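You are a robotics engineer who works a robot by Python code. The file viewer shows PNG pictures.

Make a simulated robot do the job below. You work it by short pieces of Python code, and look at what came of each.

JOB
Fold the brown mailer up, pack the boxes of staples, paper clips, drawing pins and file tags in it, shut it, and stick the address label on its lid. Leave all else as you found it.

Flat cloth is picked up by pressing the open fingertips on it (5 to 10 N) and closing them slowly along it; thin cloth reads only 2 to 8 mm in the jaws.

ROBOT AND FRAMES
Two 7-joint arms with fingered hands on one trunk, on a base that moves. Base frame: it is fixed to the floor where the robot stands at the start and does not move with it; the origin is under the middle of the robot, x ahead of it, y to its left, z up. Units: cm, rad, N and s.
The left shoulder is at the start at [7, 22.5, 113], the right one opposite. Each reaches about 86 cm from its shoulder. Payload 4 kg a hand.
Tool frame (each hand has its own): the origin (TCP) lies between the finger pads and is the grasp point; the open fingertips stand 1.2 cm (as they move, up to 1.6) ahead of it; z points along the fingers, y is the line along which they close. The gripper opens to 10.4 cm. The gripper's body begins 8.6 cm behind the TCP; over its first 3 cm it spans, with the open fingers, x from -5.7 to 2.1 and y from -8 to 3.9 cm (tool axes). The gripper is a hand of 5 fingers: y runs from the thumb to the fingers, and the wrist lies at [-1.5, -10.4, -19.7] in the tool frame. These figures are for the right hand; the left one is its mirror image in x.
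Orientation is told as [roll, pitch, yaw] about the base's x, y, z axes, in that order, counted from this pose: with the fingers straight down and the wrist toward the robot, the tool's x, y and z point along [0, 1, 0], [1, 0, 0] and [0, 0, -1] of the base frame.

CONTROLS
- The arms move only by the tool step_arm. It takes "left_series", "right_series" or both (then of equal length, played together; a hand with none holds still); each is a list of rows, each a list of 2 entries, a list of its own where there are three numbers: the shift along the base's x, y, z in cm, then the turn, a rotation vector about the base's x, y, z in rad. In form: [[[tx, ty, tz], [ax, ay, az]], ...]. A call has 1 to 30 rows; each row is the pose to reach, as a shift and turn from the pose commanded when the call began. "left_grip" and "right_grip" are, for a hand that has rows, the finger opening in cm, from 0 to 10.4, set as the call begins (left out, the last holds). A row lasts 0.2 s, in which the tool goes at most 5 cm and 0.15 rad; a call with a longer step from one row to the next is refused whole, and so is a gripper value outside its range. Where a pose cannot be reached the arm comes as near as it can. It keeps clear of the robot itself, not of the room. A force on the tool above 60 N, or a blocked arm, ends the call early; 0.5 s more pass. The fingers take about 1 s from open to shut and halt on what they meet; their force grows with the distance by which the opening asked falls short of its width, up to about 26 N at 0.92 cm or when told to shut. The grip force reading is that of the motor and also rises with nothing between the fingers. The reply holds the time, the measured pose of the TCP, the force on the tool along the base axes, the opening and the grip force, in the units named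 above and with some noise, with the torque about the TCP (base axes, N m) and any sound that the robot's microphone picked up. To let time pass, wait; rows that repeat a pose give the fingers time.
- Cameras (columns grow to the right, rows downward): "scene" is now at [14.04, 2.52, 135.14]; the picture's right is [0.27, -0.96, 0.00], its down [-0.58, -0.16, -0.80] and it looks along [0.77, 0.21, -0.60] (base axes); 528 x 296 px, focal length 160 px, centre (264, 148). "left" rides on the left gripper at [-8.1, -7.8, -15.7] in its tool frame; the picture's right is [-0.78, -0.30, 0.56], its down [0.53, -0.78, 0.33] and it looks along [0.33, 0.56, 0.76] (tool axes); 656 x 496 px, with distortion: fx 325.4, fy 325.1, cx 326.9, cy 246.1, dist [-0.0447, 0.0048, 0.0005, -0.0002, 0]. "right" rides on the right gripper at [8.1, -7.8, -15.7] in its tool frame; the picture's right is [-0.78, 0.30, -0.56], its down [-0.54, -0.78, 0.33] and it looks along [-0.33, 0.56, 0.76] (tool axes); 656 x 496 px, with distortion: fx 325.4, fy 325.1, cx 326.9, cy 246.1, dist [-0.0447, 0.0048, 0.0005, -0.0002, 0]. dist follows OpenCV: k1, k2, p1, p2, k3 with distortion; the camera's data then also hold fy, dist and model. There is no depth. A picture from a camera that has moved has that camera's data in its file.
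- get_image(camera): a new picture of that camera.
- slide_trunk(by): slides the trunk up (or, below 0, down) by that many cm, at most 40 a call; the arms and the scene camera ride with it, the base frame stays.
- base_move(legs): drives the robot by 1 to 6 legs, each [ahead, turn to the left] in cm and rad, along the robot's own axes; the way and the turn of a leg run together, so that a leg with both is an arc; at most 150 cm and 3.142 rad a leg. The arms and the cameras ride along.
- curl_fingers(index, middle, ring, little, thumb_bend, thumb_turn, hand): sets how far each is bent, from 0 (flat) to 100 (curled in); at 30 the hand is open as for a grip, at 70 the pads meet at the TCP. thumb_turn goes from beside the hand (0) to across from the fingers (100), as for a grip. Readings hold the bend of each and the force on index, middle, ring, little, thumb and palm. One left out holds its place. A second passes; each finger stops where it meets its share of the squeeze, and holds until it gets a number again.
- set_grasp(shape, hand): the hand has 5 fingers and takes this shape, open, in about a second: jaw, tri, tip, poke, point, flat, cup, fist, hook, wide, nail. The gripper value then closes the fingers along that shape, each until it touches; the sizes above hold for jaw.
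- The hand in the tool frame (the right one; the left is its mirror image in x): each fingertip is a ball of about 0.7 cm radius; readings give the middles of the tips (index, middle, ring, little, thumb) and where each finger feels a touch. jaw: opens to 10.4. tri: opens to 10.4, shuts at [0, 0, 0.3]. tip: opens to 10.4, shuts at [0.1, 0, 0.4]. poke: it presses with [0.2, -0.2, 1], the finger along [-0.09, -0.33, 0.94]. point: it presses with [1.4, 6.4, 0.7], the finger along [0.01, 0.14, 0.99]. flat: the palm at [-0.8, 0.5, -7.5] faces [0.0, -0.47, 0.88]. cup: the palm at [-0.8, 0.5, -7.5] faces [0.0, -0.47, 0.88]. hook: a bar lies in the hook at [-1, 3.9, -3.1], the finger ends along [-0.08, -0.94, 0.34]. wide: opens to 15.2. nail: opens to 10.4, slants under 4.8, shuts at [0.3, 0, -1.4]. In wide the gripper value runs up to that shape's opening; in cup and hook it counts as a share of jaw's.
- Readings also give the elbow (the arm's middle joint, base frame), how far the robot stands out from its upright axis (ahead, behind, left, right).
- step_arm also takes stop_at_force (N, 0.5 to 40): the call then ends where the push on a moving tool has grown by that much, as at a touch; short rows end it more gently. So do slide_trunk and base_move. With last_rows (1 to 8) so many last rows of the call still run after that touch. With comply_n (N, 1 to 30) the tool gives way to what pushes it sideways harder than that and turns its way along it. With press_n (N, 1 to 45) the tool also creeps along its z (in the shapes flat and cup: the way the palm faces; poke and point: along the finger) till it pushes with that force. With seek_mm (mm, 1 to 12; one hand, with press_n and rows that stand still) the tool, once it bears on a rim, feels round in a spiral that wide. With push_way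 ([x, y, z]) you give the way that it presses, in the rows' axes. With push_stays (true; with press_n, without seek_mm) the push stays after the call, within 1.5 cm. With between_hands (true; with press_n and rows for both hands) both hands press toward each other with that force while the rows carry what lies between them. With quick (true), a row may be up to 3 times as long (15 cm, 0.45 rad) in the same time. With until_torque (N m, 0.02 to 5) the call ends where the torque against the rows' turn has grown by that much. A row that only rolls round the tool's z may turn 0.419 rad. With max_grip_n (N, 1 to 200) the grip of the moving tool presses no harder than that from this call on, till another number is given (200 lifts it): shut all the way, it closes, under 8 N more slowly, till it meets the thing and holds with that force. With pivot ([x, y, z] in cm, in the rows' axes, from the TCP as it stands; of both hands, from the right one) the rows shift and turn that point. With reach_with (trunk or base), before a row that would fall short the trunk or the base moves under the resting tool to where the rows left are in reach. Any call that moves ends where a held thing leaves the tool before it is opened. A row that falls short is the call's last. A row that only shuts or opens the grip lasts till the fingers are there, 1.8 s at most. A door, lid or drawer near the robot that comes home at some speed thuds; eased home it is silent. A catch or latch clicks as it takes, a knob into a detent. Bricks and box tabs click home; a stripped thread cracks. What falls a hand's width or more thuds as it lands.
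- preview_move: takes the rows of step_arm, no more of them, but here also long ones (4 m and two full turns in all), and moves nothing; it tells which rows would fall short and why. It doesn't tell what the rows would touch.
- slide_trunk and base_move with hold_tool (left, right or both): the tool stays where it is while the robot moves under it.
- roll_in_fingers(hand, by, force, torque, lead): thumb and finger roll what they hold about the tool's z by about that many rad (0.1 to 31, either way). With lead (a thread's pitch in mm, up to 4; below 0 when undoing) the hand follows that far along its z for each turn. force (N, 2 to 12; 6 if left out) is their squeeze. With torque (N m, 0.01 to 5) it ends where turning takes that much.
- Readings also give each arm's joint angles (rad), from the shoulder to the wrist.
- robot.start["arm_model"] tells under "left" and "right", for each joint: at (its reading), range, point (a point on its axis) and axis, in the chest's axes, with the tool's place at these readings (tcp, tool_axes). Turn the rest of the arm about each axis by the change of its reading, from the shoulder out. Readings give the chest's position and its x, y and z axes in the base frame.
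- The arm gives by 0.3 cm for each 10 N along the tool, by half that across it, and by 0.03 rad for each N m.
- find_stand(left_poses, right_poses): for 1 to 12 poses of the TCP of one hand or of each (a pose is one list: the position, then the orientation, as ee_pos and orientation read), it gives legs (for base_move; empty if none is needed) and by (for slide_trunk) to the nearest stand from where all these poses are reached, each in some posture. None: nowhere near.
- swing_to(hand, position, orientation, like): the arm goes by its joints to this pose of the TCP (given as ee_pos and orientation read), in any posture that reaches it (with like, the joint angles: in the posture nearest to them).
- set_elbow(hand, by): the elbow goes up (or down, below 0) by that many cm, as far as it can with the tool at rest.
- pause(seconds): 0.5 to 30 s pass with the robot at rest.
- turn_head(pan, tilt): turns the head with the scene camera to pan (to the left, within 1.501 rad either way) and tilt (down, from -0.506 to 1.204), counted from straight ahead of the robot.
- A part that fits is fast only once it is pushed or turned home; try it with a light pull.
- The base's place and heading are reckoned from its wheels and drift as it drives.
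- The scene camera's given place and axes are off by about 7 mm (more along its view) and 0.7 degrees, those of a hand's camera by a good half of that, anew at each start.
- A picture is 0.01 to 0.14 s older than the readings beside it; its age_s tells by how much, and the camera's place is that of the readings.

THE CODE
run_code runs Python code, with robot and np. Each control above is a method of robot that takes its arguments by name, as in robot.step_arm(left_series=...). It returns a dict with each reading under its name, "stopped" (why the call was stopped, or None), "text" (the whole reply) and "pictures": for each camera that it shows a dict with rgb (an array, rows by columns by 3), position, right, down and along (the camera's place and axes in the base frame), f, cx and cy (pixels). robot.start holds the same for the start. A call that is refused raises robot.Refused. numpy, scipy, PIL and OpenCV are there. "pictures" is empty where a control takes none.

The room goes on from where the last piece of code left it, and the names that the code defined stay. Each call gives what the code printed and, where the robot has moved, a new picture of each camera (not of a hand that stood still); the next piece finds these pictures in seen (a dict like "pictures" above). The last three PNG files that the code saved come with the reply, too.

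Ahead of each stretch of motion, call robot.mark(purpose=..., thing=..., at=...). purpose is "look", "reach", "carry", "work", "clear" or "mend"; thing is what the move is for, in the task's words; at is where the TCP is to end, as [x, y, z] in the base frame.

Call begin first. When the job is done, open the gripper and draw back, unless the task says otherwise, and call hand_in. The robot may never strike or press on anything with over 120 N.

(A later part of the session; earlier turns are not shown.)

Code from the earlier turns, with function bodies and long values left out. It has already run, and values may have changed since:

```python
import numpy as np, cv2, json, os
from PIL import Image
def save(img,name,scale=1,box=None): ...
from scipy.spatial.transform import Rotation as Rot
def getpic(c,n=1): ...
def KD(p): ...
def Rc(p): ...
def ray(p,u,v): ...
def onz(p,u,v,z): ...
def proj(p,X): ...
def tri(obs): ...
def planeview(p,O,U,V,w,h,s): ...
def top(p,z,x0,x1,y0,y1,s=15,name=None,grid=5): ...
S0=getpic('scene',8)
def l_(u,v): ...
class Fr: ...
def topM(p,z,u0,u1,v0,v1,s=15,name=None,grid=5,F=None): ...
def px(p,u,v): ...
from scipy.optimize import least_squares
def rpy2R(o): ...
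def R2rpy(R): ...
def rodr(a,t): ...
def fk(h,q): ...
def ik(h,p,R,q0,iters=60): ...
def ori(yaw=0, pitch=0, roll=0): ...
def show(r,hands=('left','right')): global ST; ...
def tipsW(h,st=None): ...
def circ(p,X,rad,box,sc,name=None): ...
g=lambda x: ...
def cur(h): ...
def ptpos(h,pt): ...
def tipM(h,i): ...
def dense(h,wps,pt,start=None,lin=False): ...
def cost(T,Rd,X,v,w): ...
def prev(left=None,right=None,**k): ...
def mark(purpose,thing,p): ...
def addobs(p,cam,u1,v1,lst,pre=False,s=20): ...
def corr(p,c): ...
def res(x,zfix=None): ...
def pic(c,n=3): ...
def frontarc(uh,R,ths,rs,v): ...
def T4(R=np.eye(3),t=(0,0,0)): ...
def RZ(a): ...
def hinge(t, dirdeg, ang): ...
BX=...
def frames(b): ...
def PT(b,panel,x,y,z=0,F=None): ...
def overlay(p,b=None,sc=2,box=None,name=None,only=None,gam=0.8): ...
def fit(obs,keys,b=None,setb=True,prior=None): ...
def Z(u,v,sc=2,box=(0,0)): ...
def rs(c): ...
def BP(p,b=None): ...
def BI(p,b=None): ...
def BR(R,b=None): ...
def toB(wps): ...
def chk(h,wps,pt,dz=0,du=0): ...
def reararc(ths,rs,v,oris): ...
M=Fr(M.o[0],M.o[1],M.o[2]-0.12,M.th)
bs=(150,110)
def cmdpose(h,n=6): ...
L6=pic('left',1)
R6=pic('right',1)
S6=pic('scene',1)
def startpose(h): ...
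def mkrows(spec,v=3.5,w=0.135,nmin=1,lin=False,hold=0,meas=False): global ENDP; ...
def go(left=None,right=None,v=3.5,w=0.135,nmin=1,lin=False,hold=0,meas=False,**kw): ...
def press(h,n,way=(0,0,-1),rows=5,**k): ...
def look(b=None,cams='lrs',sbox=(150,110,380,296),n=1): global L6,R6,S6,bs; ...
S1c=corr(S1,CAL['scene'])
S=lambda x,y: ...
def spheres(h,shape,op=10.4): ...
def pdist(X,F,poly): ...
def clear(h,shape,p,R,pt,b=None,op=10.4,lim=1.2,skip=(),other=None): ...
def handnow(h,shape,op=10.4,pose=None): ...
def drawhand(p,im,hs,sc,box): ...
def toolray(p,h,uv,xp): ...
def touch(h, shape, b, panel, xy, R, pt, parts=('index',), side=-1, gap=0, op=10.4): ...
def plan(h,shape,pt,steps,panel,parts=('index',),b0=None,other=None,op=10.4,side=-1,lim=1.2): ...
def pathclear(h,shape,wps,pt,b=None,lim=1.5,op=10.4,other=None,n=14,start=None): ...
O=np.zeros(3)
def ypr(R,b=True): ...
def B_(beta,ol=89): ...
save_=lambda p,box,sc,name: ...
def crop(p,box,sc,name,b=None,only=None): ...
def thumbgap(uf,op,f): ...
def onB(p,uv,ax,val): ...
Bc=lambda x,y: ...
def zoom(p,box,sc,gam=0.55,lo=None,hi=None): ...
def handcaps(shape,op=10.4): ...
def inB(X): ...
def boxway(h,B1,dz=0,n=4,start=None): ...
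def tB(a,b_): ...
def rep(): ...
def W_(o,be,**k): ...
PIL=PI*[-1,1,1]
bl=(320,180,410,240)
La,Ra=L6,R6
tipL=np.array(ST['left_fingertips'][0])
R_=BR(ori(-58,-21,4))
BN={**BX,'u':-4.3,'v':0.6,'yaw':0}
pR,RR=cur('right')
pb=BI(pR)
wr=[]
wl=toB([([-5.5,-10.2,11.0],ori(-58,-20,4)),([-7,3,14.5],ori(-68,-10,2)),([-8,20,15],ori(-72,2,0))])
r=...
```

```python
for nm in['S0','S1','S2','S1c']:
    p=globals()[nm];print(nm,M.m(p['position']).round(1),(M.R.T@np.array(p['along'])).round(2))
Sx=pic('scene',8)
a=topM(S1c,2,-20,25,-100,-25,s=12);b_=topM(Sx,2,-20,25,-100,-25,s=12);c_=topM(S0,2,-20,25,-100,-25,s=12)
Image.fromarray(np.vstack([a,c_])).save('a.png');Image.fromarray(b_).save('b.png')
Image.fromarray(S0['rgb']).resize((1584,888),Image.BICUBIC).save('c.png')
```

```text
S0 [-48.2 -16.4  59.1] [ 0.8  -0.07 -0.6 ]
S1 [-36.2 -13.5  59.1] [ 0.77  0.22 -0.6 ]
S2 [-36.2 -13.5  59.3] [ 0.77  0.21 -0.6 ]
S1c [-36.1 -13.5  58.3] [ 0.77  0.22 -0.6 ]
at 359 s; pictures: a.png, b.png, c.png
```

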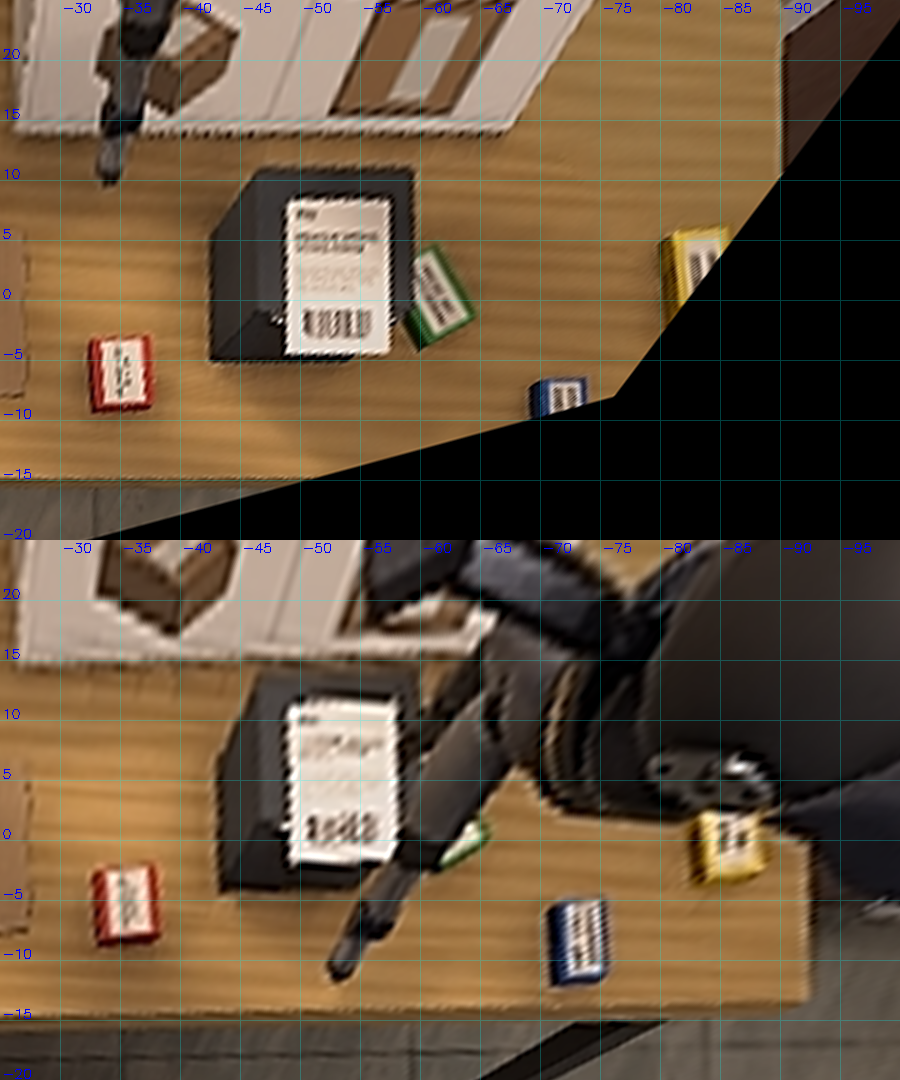

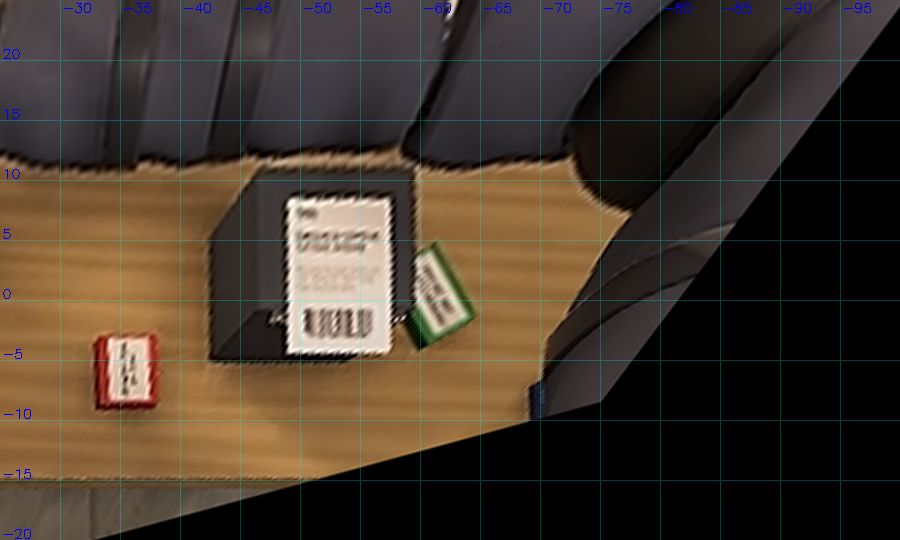

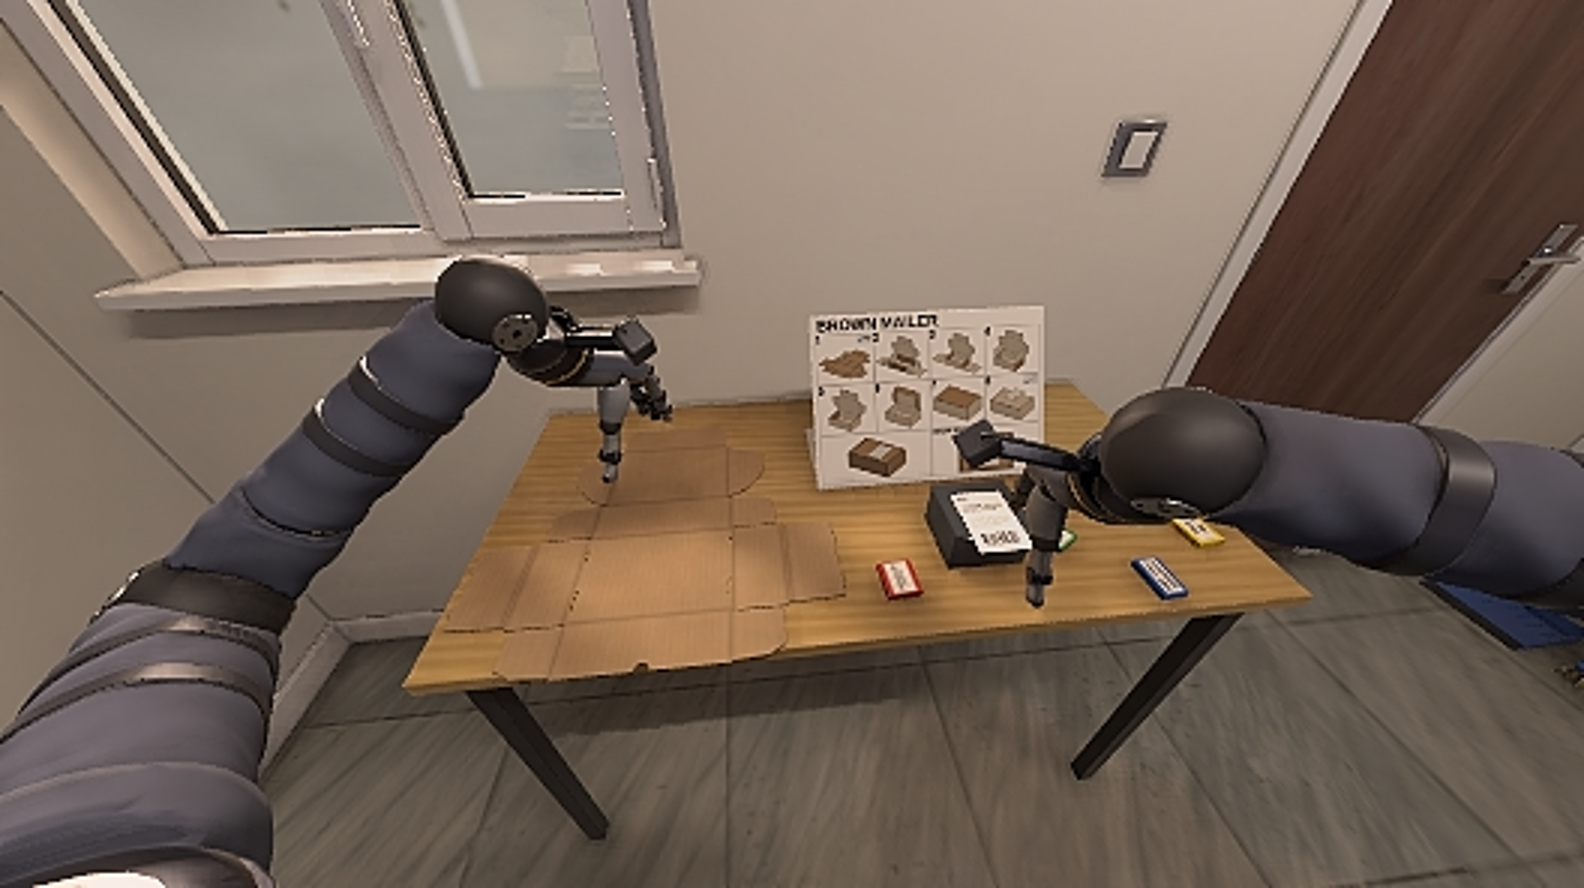

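```python
pR,RR=cur('right')
wr=[(pR+[0,0,0.4],RR),(pR+[-0.3,-0.3,9],ori(88,-5,1)),(np.array([-7,-24,14]),ori(68,0,0)),(np.array([-7,-48,15]),ori(28,0,0)),(np.array([-9,-68,13]),ori(5,0,0)),(np.array([-9,-72.5,8.5]),ori(2,0,0))]
chk('right',wr,O);prev(right=(wr,O),meas=True)
mark('reach','box of staples',wr[-1][0])
r=go(right=(wr,O),meas=True,right_grip=10.4,v=4.3)
look(BX,'ls',n=3)
Image.fromarray(R6['rgb']).resize((1312,992),Image.BICUBIC).save('r.png')
```

```text
['d47 m0.72', 'd43 m0.72', 'd34 m0.36', 'd32 m0.28', 'd40 m0.59', 'd44 m0.75']
23 rows: every row is in reach
right fingertips at the last pose, as now bent (base frame): [[71.1, -35.5, 84.0], [71.6, -37.3, 84.1], [72.2, -38.6, 84.6], [72.8, -40.0, 85.7], [69.4, -36.9, 84.2]]
t 363.2 stopped: None
  left M [-10.77  28.14  14.67] F [ 0.6 -0.2 -0.4] w 9.62 ff [0.0, 0.0, 0.0, 0.0, 0.1, 0.1]
  right M [ -9.11 -72.67   8.39] F [-0.5  0.2 -0.8] w 10.11 ff [0.1, 0.1, 0.0, 0.1, 0.1, 0.1]
  > right joints allow a turn about the tool's z of: [2.967, -2.793]
at 363 s; pictures: scene, right, l.png, s.png, r.png
```

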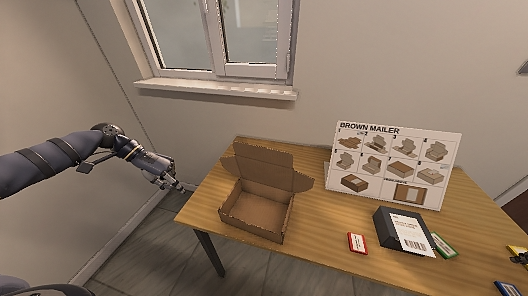

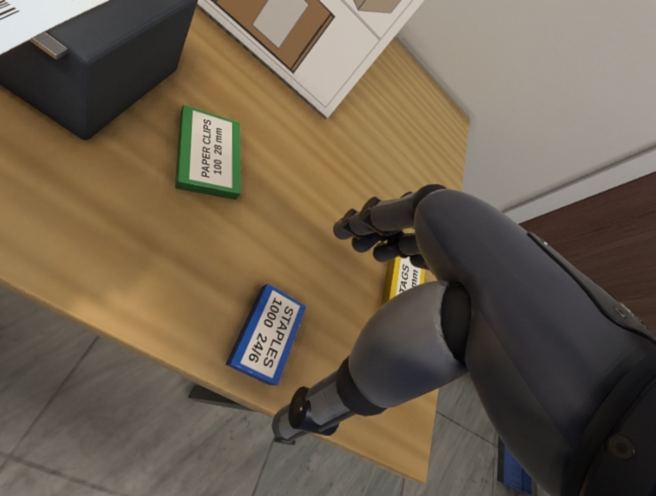

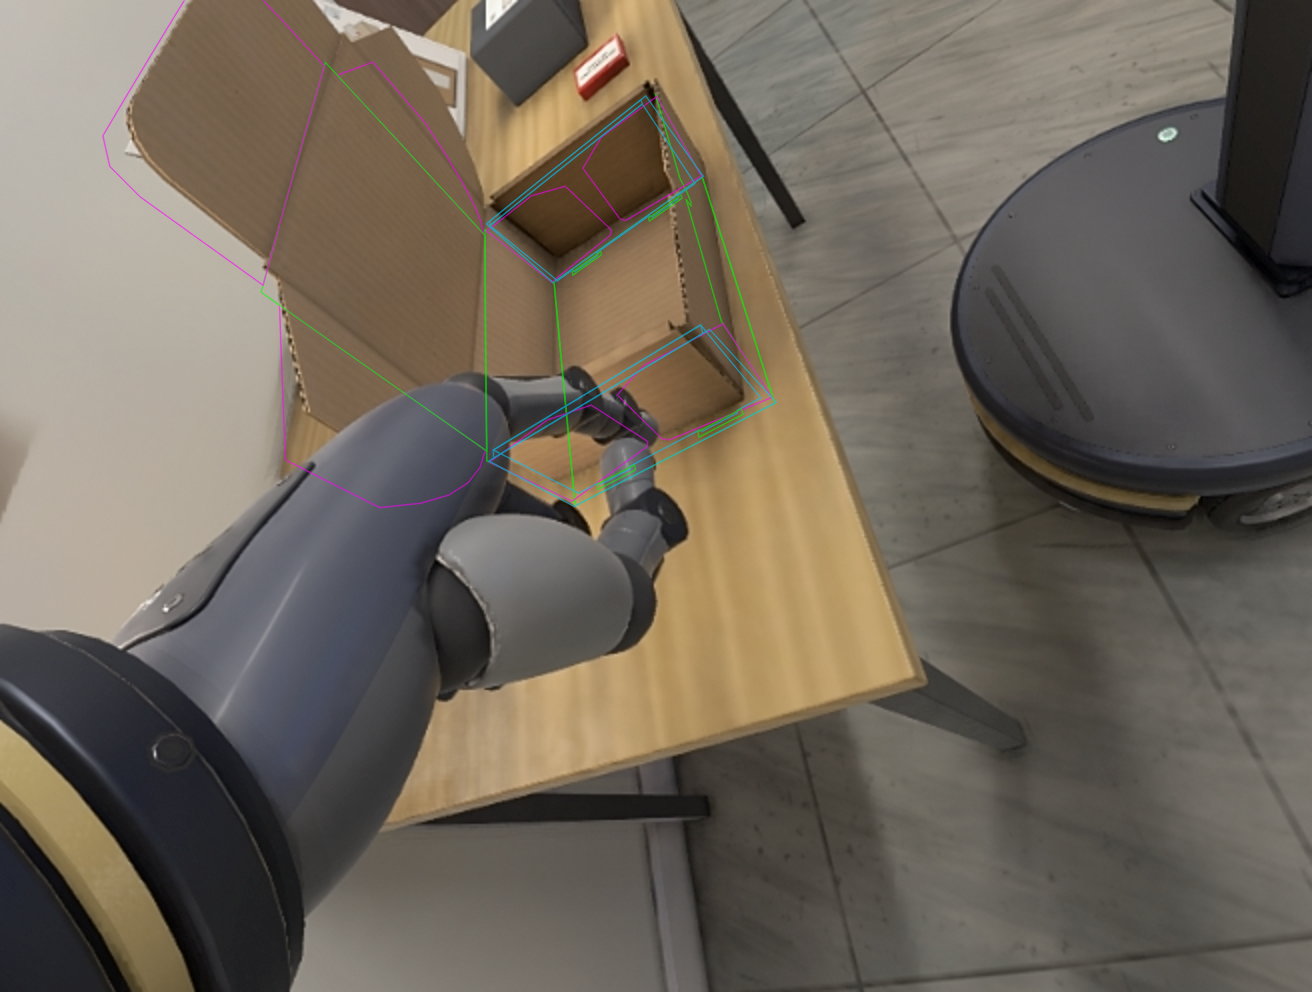

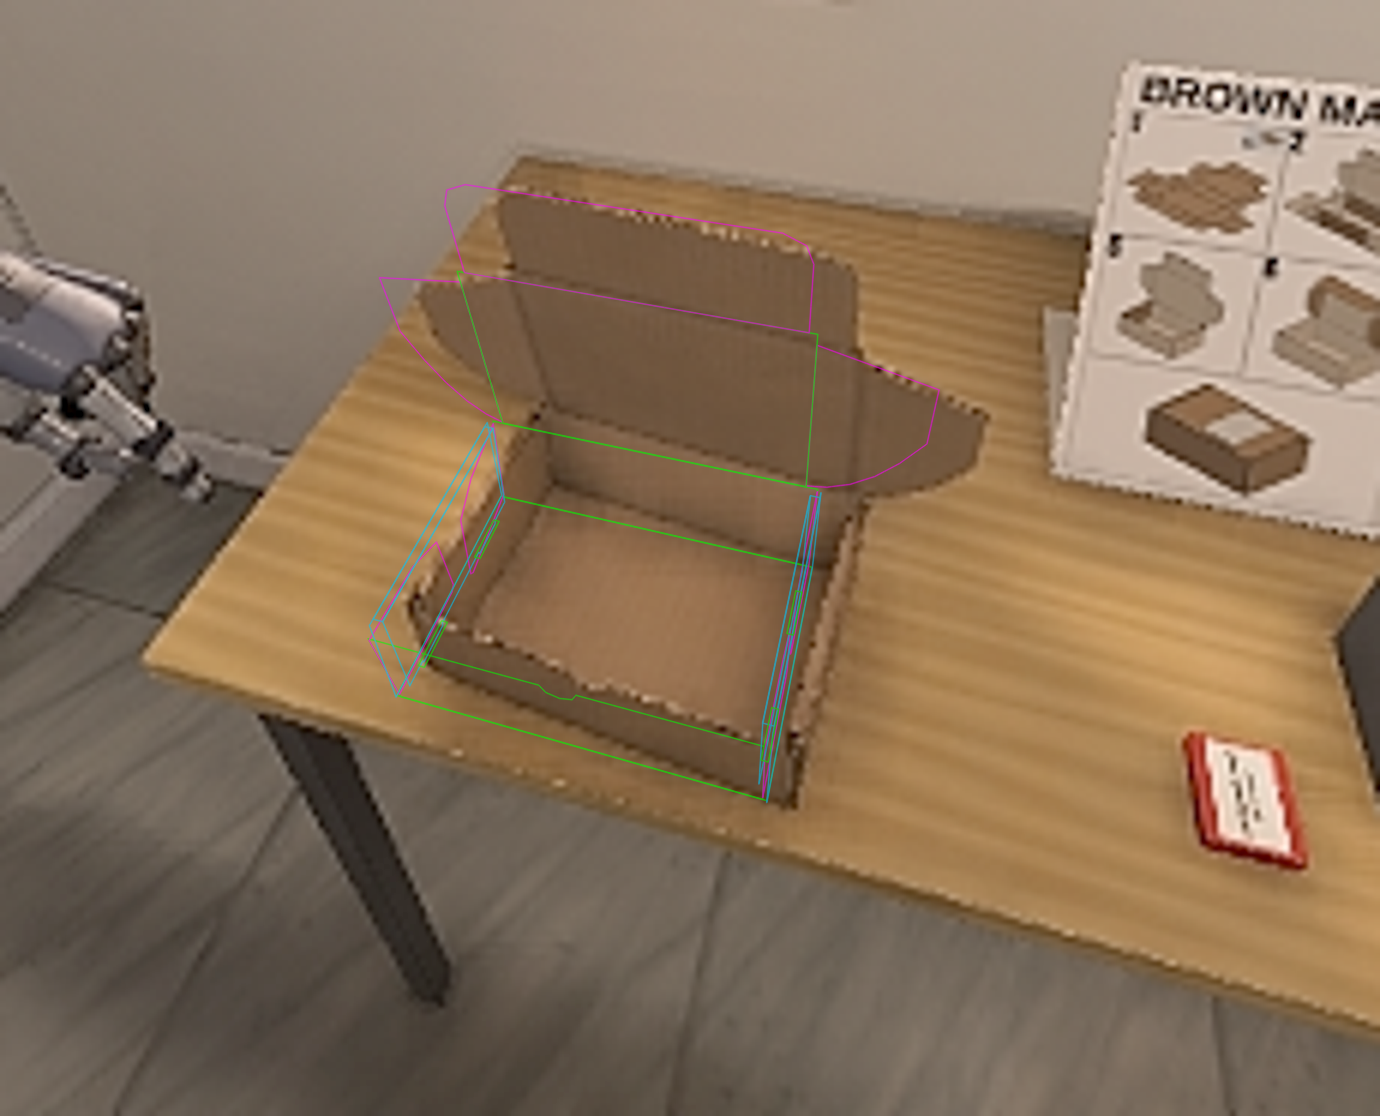

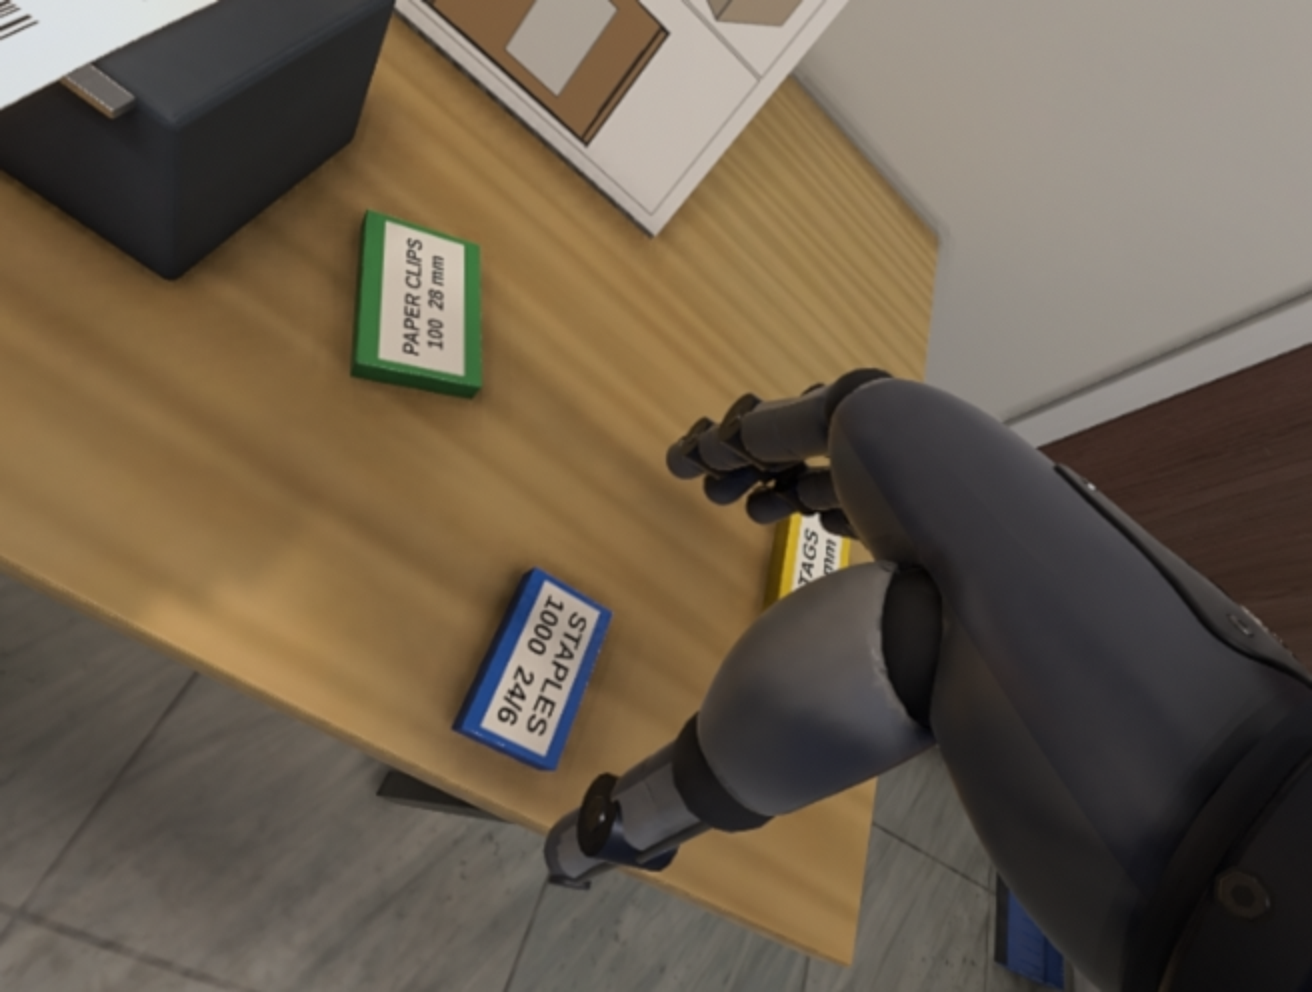

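```python
Rit=R6;Sit=S6
bA=(210,270,320,395);bB=(160,90,260,210)
Image.fromarray(zoom(Rit,bA,8,0.7)).save('a.png');Image.fromarray(zoom(Rit,bB,8,0.7)).save('b.png')
```

```text
at 363 s; pictures: a.png, b.png
```

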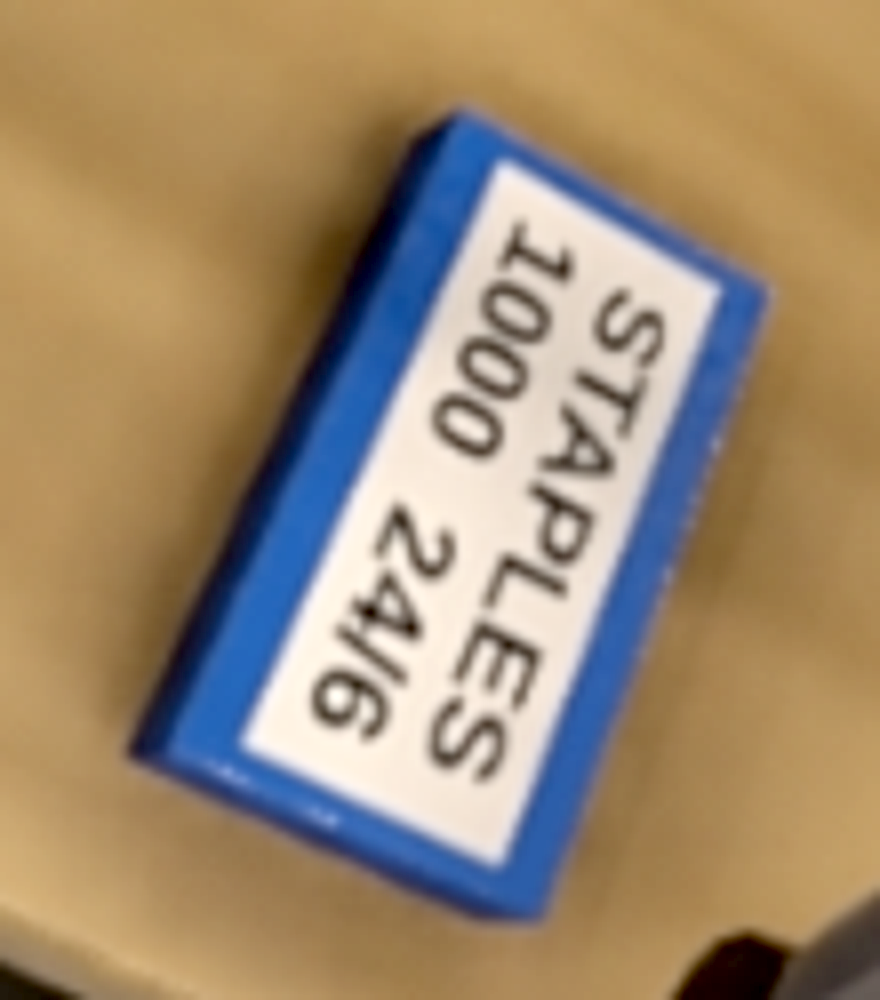

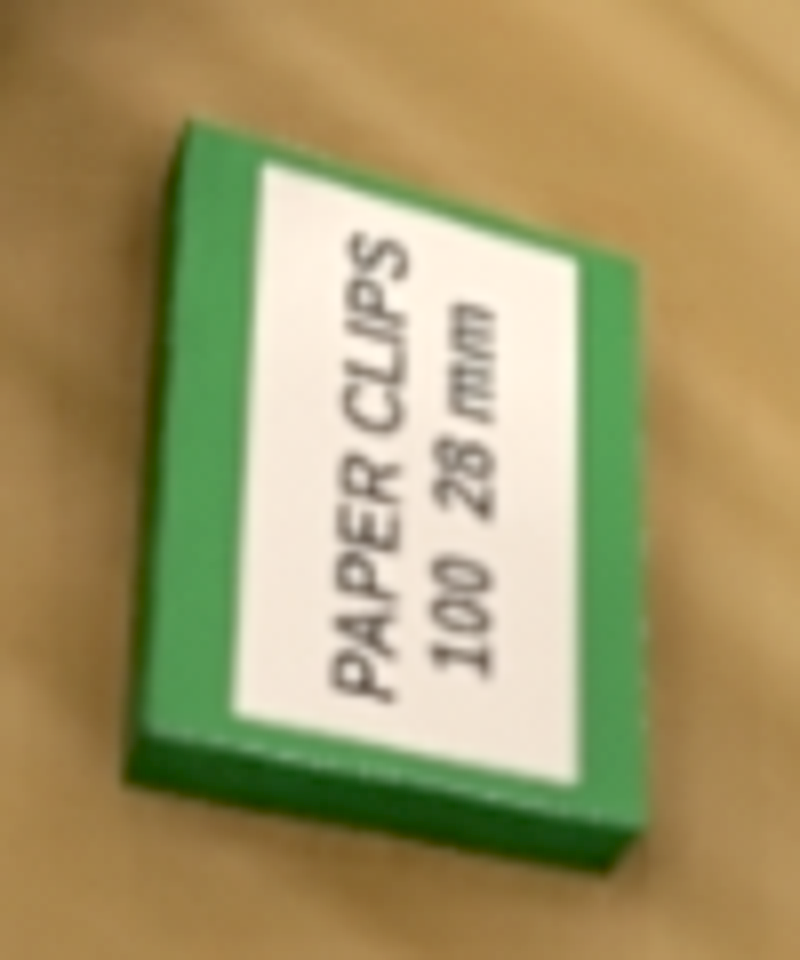

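```python
def cub(x,s): # s=(along,left,top)
    return np.array([x[0],x[1],x[6] if len(x)>6 else 0])+Rot.from_euler('z',x[2],degrees=True).apply([s[0]*x[3]/2,s[1]*x[4]/2,s[2]*x[5]])
def fitcub(ob,x0):
    s=least_squares(lambda x:np.concatenate([proj(p,M.w(cub(x,c)))[0]-uv for p,c,uv in ob]),x0)
    print(s.x.round(2),'res',np.linalg.norm(s.fun.reshape(-1,2),axis=1).round(1));return s.x
IT={}
IT['staples']=fitcub([(Rit,c,Z(*q,8,bA)) for c,q in[((1,1,1),(462,103)),((1,-1,1),(775,288)),((-1,-1,1),(545,920)),((-1,1,1),(165,750)),((-1,1,0),(125,755)),((1,1,0),(418,142)),((-1,-1,0),(485,920))]],[-9,-73,3,7,4,1.6])
IT['clips']=fitcub([(Rit,c,Z(*q,8,bB)) for c,q in[((1,1,1),(190,117)),((1,-1,1),(640,258)),((-1,-1,1),(648,825)),((-1,1,1),(143,730)),((-1,1,0),(122,782)),((-1,-1,0),(607,872))]],[0,-61,27,7,4.5,1.6])
obs=[(L6,'orr',(7.8,-7.75),Z(648,82)),(L6,'orr',(7.8,7.75),Z(490,200)),(L6,'ol',(0,7.75),Z(742,402)),(L6,'ol',(7.8,7.75),Z(676,333)),(L6,'base',(7.55,-10.75),Z(555,260)),(L6,'f',(7.65,-11.2),Z(686,322)),(L6,'f',(7.65,11.2),Z(657,85)),(L6,'lid',(15,10.46),Z(264,267)),(L6,'dl',(6.7,-11.73),Z(305,410)),(L6,'dr',(6.7,11.73),Z(392,27)),
(S6,'orr',(0,-7.75),S(795,808)),(S6,'ol',(0,7.75),S(425,662)),(S6,'base',(7.55,10.75),S(553,487)),(S6,'lid',(15,-10.46),S(862,352)),(S6,'lid',(15,10.46),S(507,268)),(S6,'dr',(6.7,11.73),S(990,415)),(S6,'dl',(6.7,-11.73),S(417,285)),(S6,'t',(7.0,8.4),S(520,190))]
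BX.update(v=-1.5,yaw=-4)
fit(obs,['u','v','yaw','f','r','lid','dl','dr','t'])
overlay(L6,name='l.png');overlay(S6,sc=6,box=bs,name='s.png')
```

```text
[ -9.27 -73.05   2.16   6.32   3.73   1.17] res [0.5 0.2 0.3 0.6 0.1 1.  0.2]
[  1.18 -61.79  29.83   7.18   4.76   1.07] res [0.3 0.2 0.4 0.5 0.  0.3]
{'u': -3.57, 'v': -1.42, 'yaw': -5.87, 'f': 84.26, 'r': 89.26, 'lid': 10.04, 'dl': 7.82, 'dr': -3.48, 't': -1.29} res [0.7 0.5 0.8 2.2 1.8 0.7 1.5 1.6 1.2 0.8 2.  1.9 0.3 1.2 0.4 1.4 1.2 1.2]
at 363 s; pictures: l.png, s.png
```

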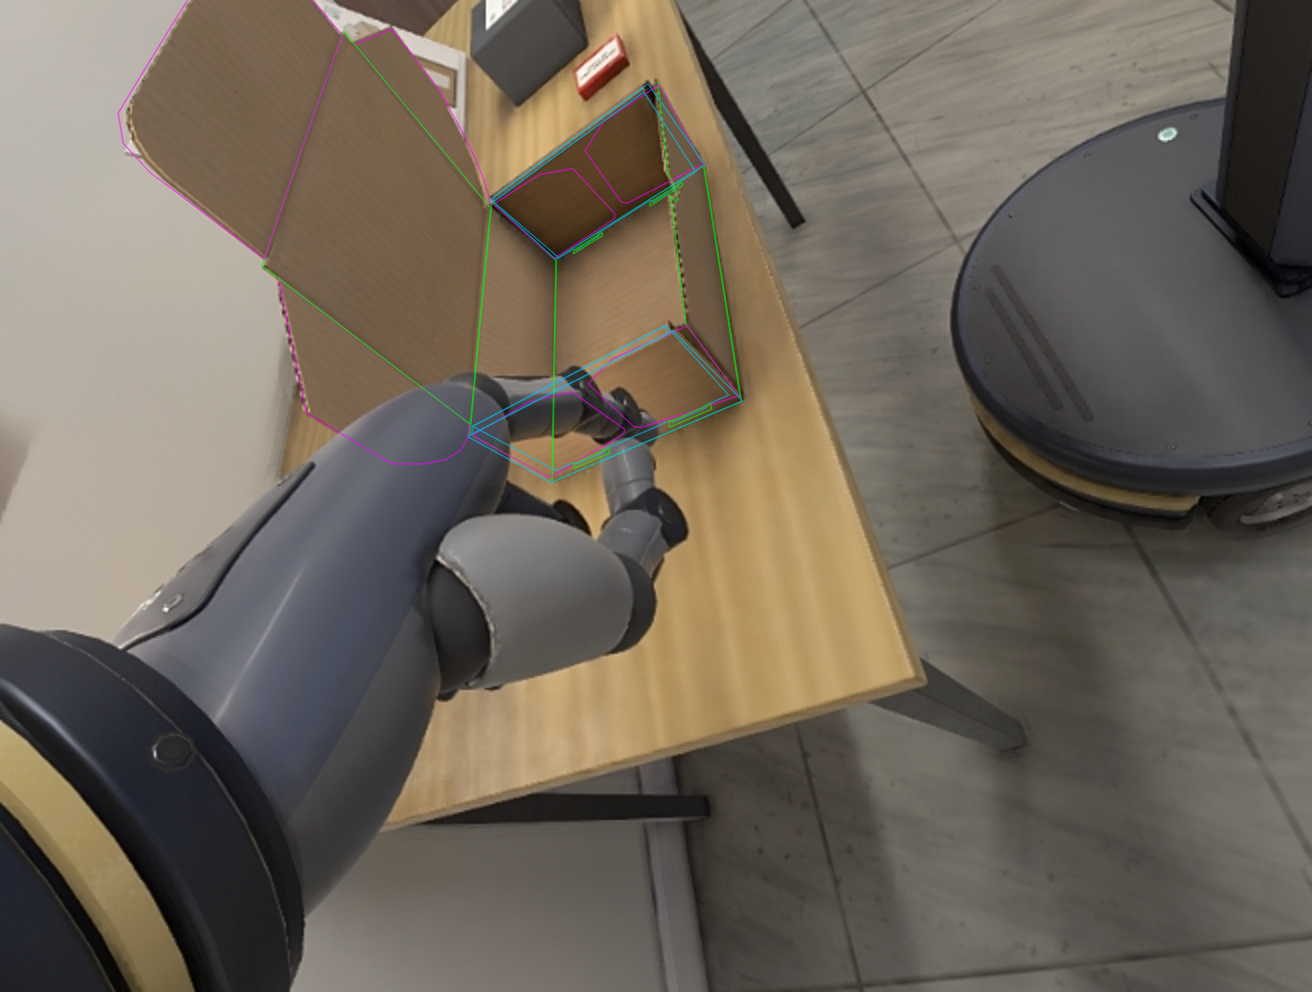

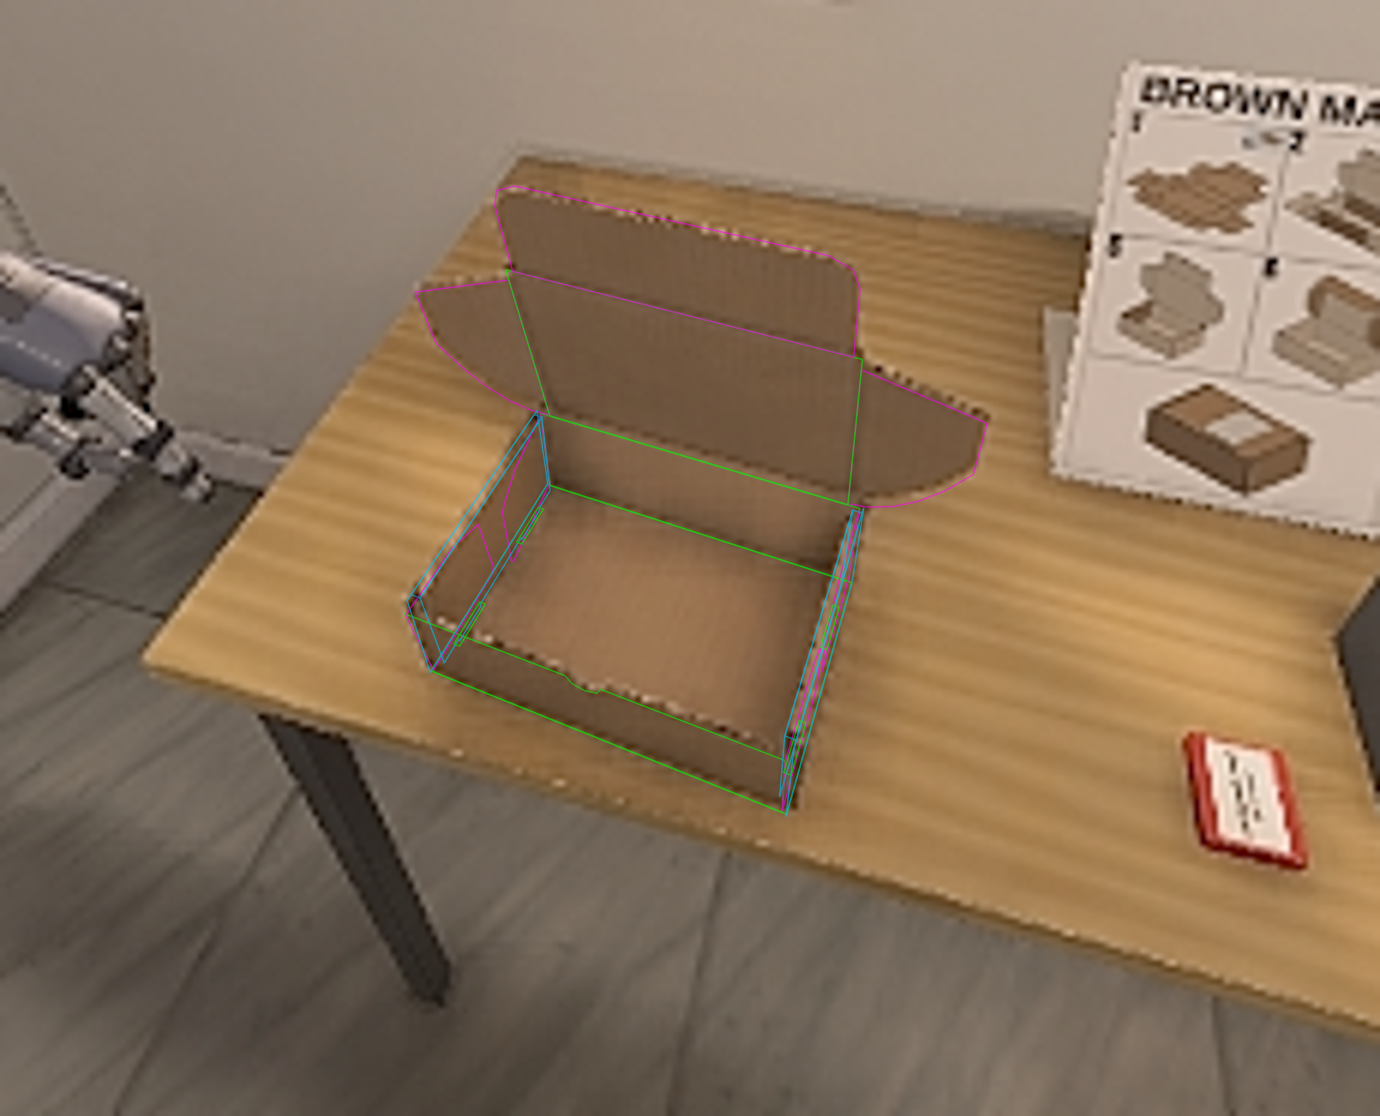

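```python
GP=np.array([-0.3,0,0])
def grip(name,thing,pre=[],z=1.25):
    x=IT[name];R_=ori(x[2],1,0);c=np.array([x[0],x[1],z])
    wr=pre+[(c+[0,0,2.6],R_),(c,R_)]
    mark('reach',thing,c-R_@GP)
    r=go(right=(wr,GP),v=3.0,right_grip=min(10.4,x[3]+2.4),max_grip_n=12)
    print('tips z',[round(float(ptpos('right',t)[2]),2) for t in ST['right_fingertips']])
    return r
r=grip('staples','box of staples')
if not r['stopped'] and ST['right_ft_force'][2]<12:
    r=show(robot.step_arm(right_series=[[[0,0,0],[0,0,0]]],right_grip=0,max_grip_n=12))
    print(ST['right_fingertips'],[None if t is None else ptpos('right',t).round(2).tolist() for t in ST['right_touch']])
```

```text
t 364.4 stopped: None
  left M [-10.76  28.14  14.66] F [ 0.3  0.7 -0.4] w 9.62 ff [0.0, 0.0, 0.1, 0.1, 0.0, 0.0]
  right M [ -9.28 -72.75   1.23] F [0.9 0.4 0.4] w 8.7 ff [0.1, 0.0, 0.0, 0.0, 0.0, 0.0]
  > right joints allow a turn about the tool's z of: [0.0, 0.0]
tips z [1.01, 0.94, 1.32, 2.94, 0.81]
t 365.9 stopped: None
  left M [-10.76  28.14  14.66] F [ 0.1  1.1 -0.3] w 9.62 ff [0.0, 0.0, 0.0, 0.0, 0.1, 0.0]
  right M [ -9.32 -72.76   1.24] F [ 0.1  1.  -1.7] w 6.22 ff [0.9, 0.4, 0.0, 0.0, 1.2, 0.0]
  > right joints allow a turn about the tool's z of: [0.0, 0.0]
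[[0.64, 3.78, 0.39], [-1.12, 3.7, 0.38], [-2.69, 3.28, 0.01], [-4.29, 5.64, -1.86], [0.02, -4.05, 0.22]] [[-6.25, -72.06, 0.94], [-6.22, -73.73, 0.87], None, None, [-12.64, -72.91, 0.88]]
at 366 s; pictures: scene, right
```

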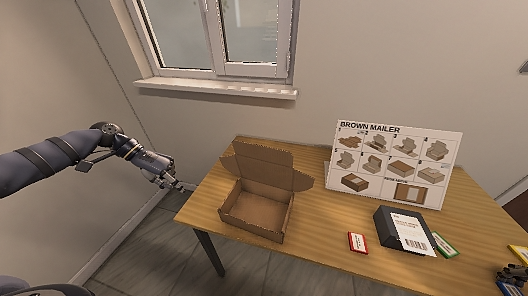

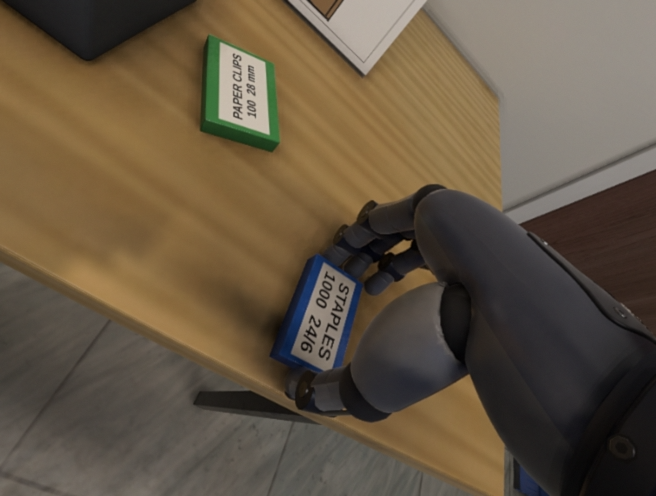

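```python
L6=pic('left',1);R6=pic('right',1);S6=pic('scene',1)
overlay(L6,BX,name='l.png')
Image.fromarray(R6['rgb'].astype(np.uint8)).resize((1312,992),Image.BICUBIC).save('r.png')
Image.fromarray(S6['rgb'].astype(np.uint8)).resize((1584,888),Image.BICUBIC).save('s.png')
```

```text
at 366 s; pictures: l.png, r.png, s.png
```

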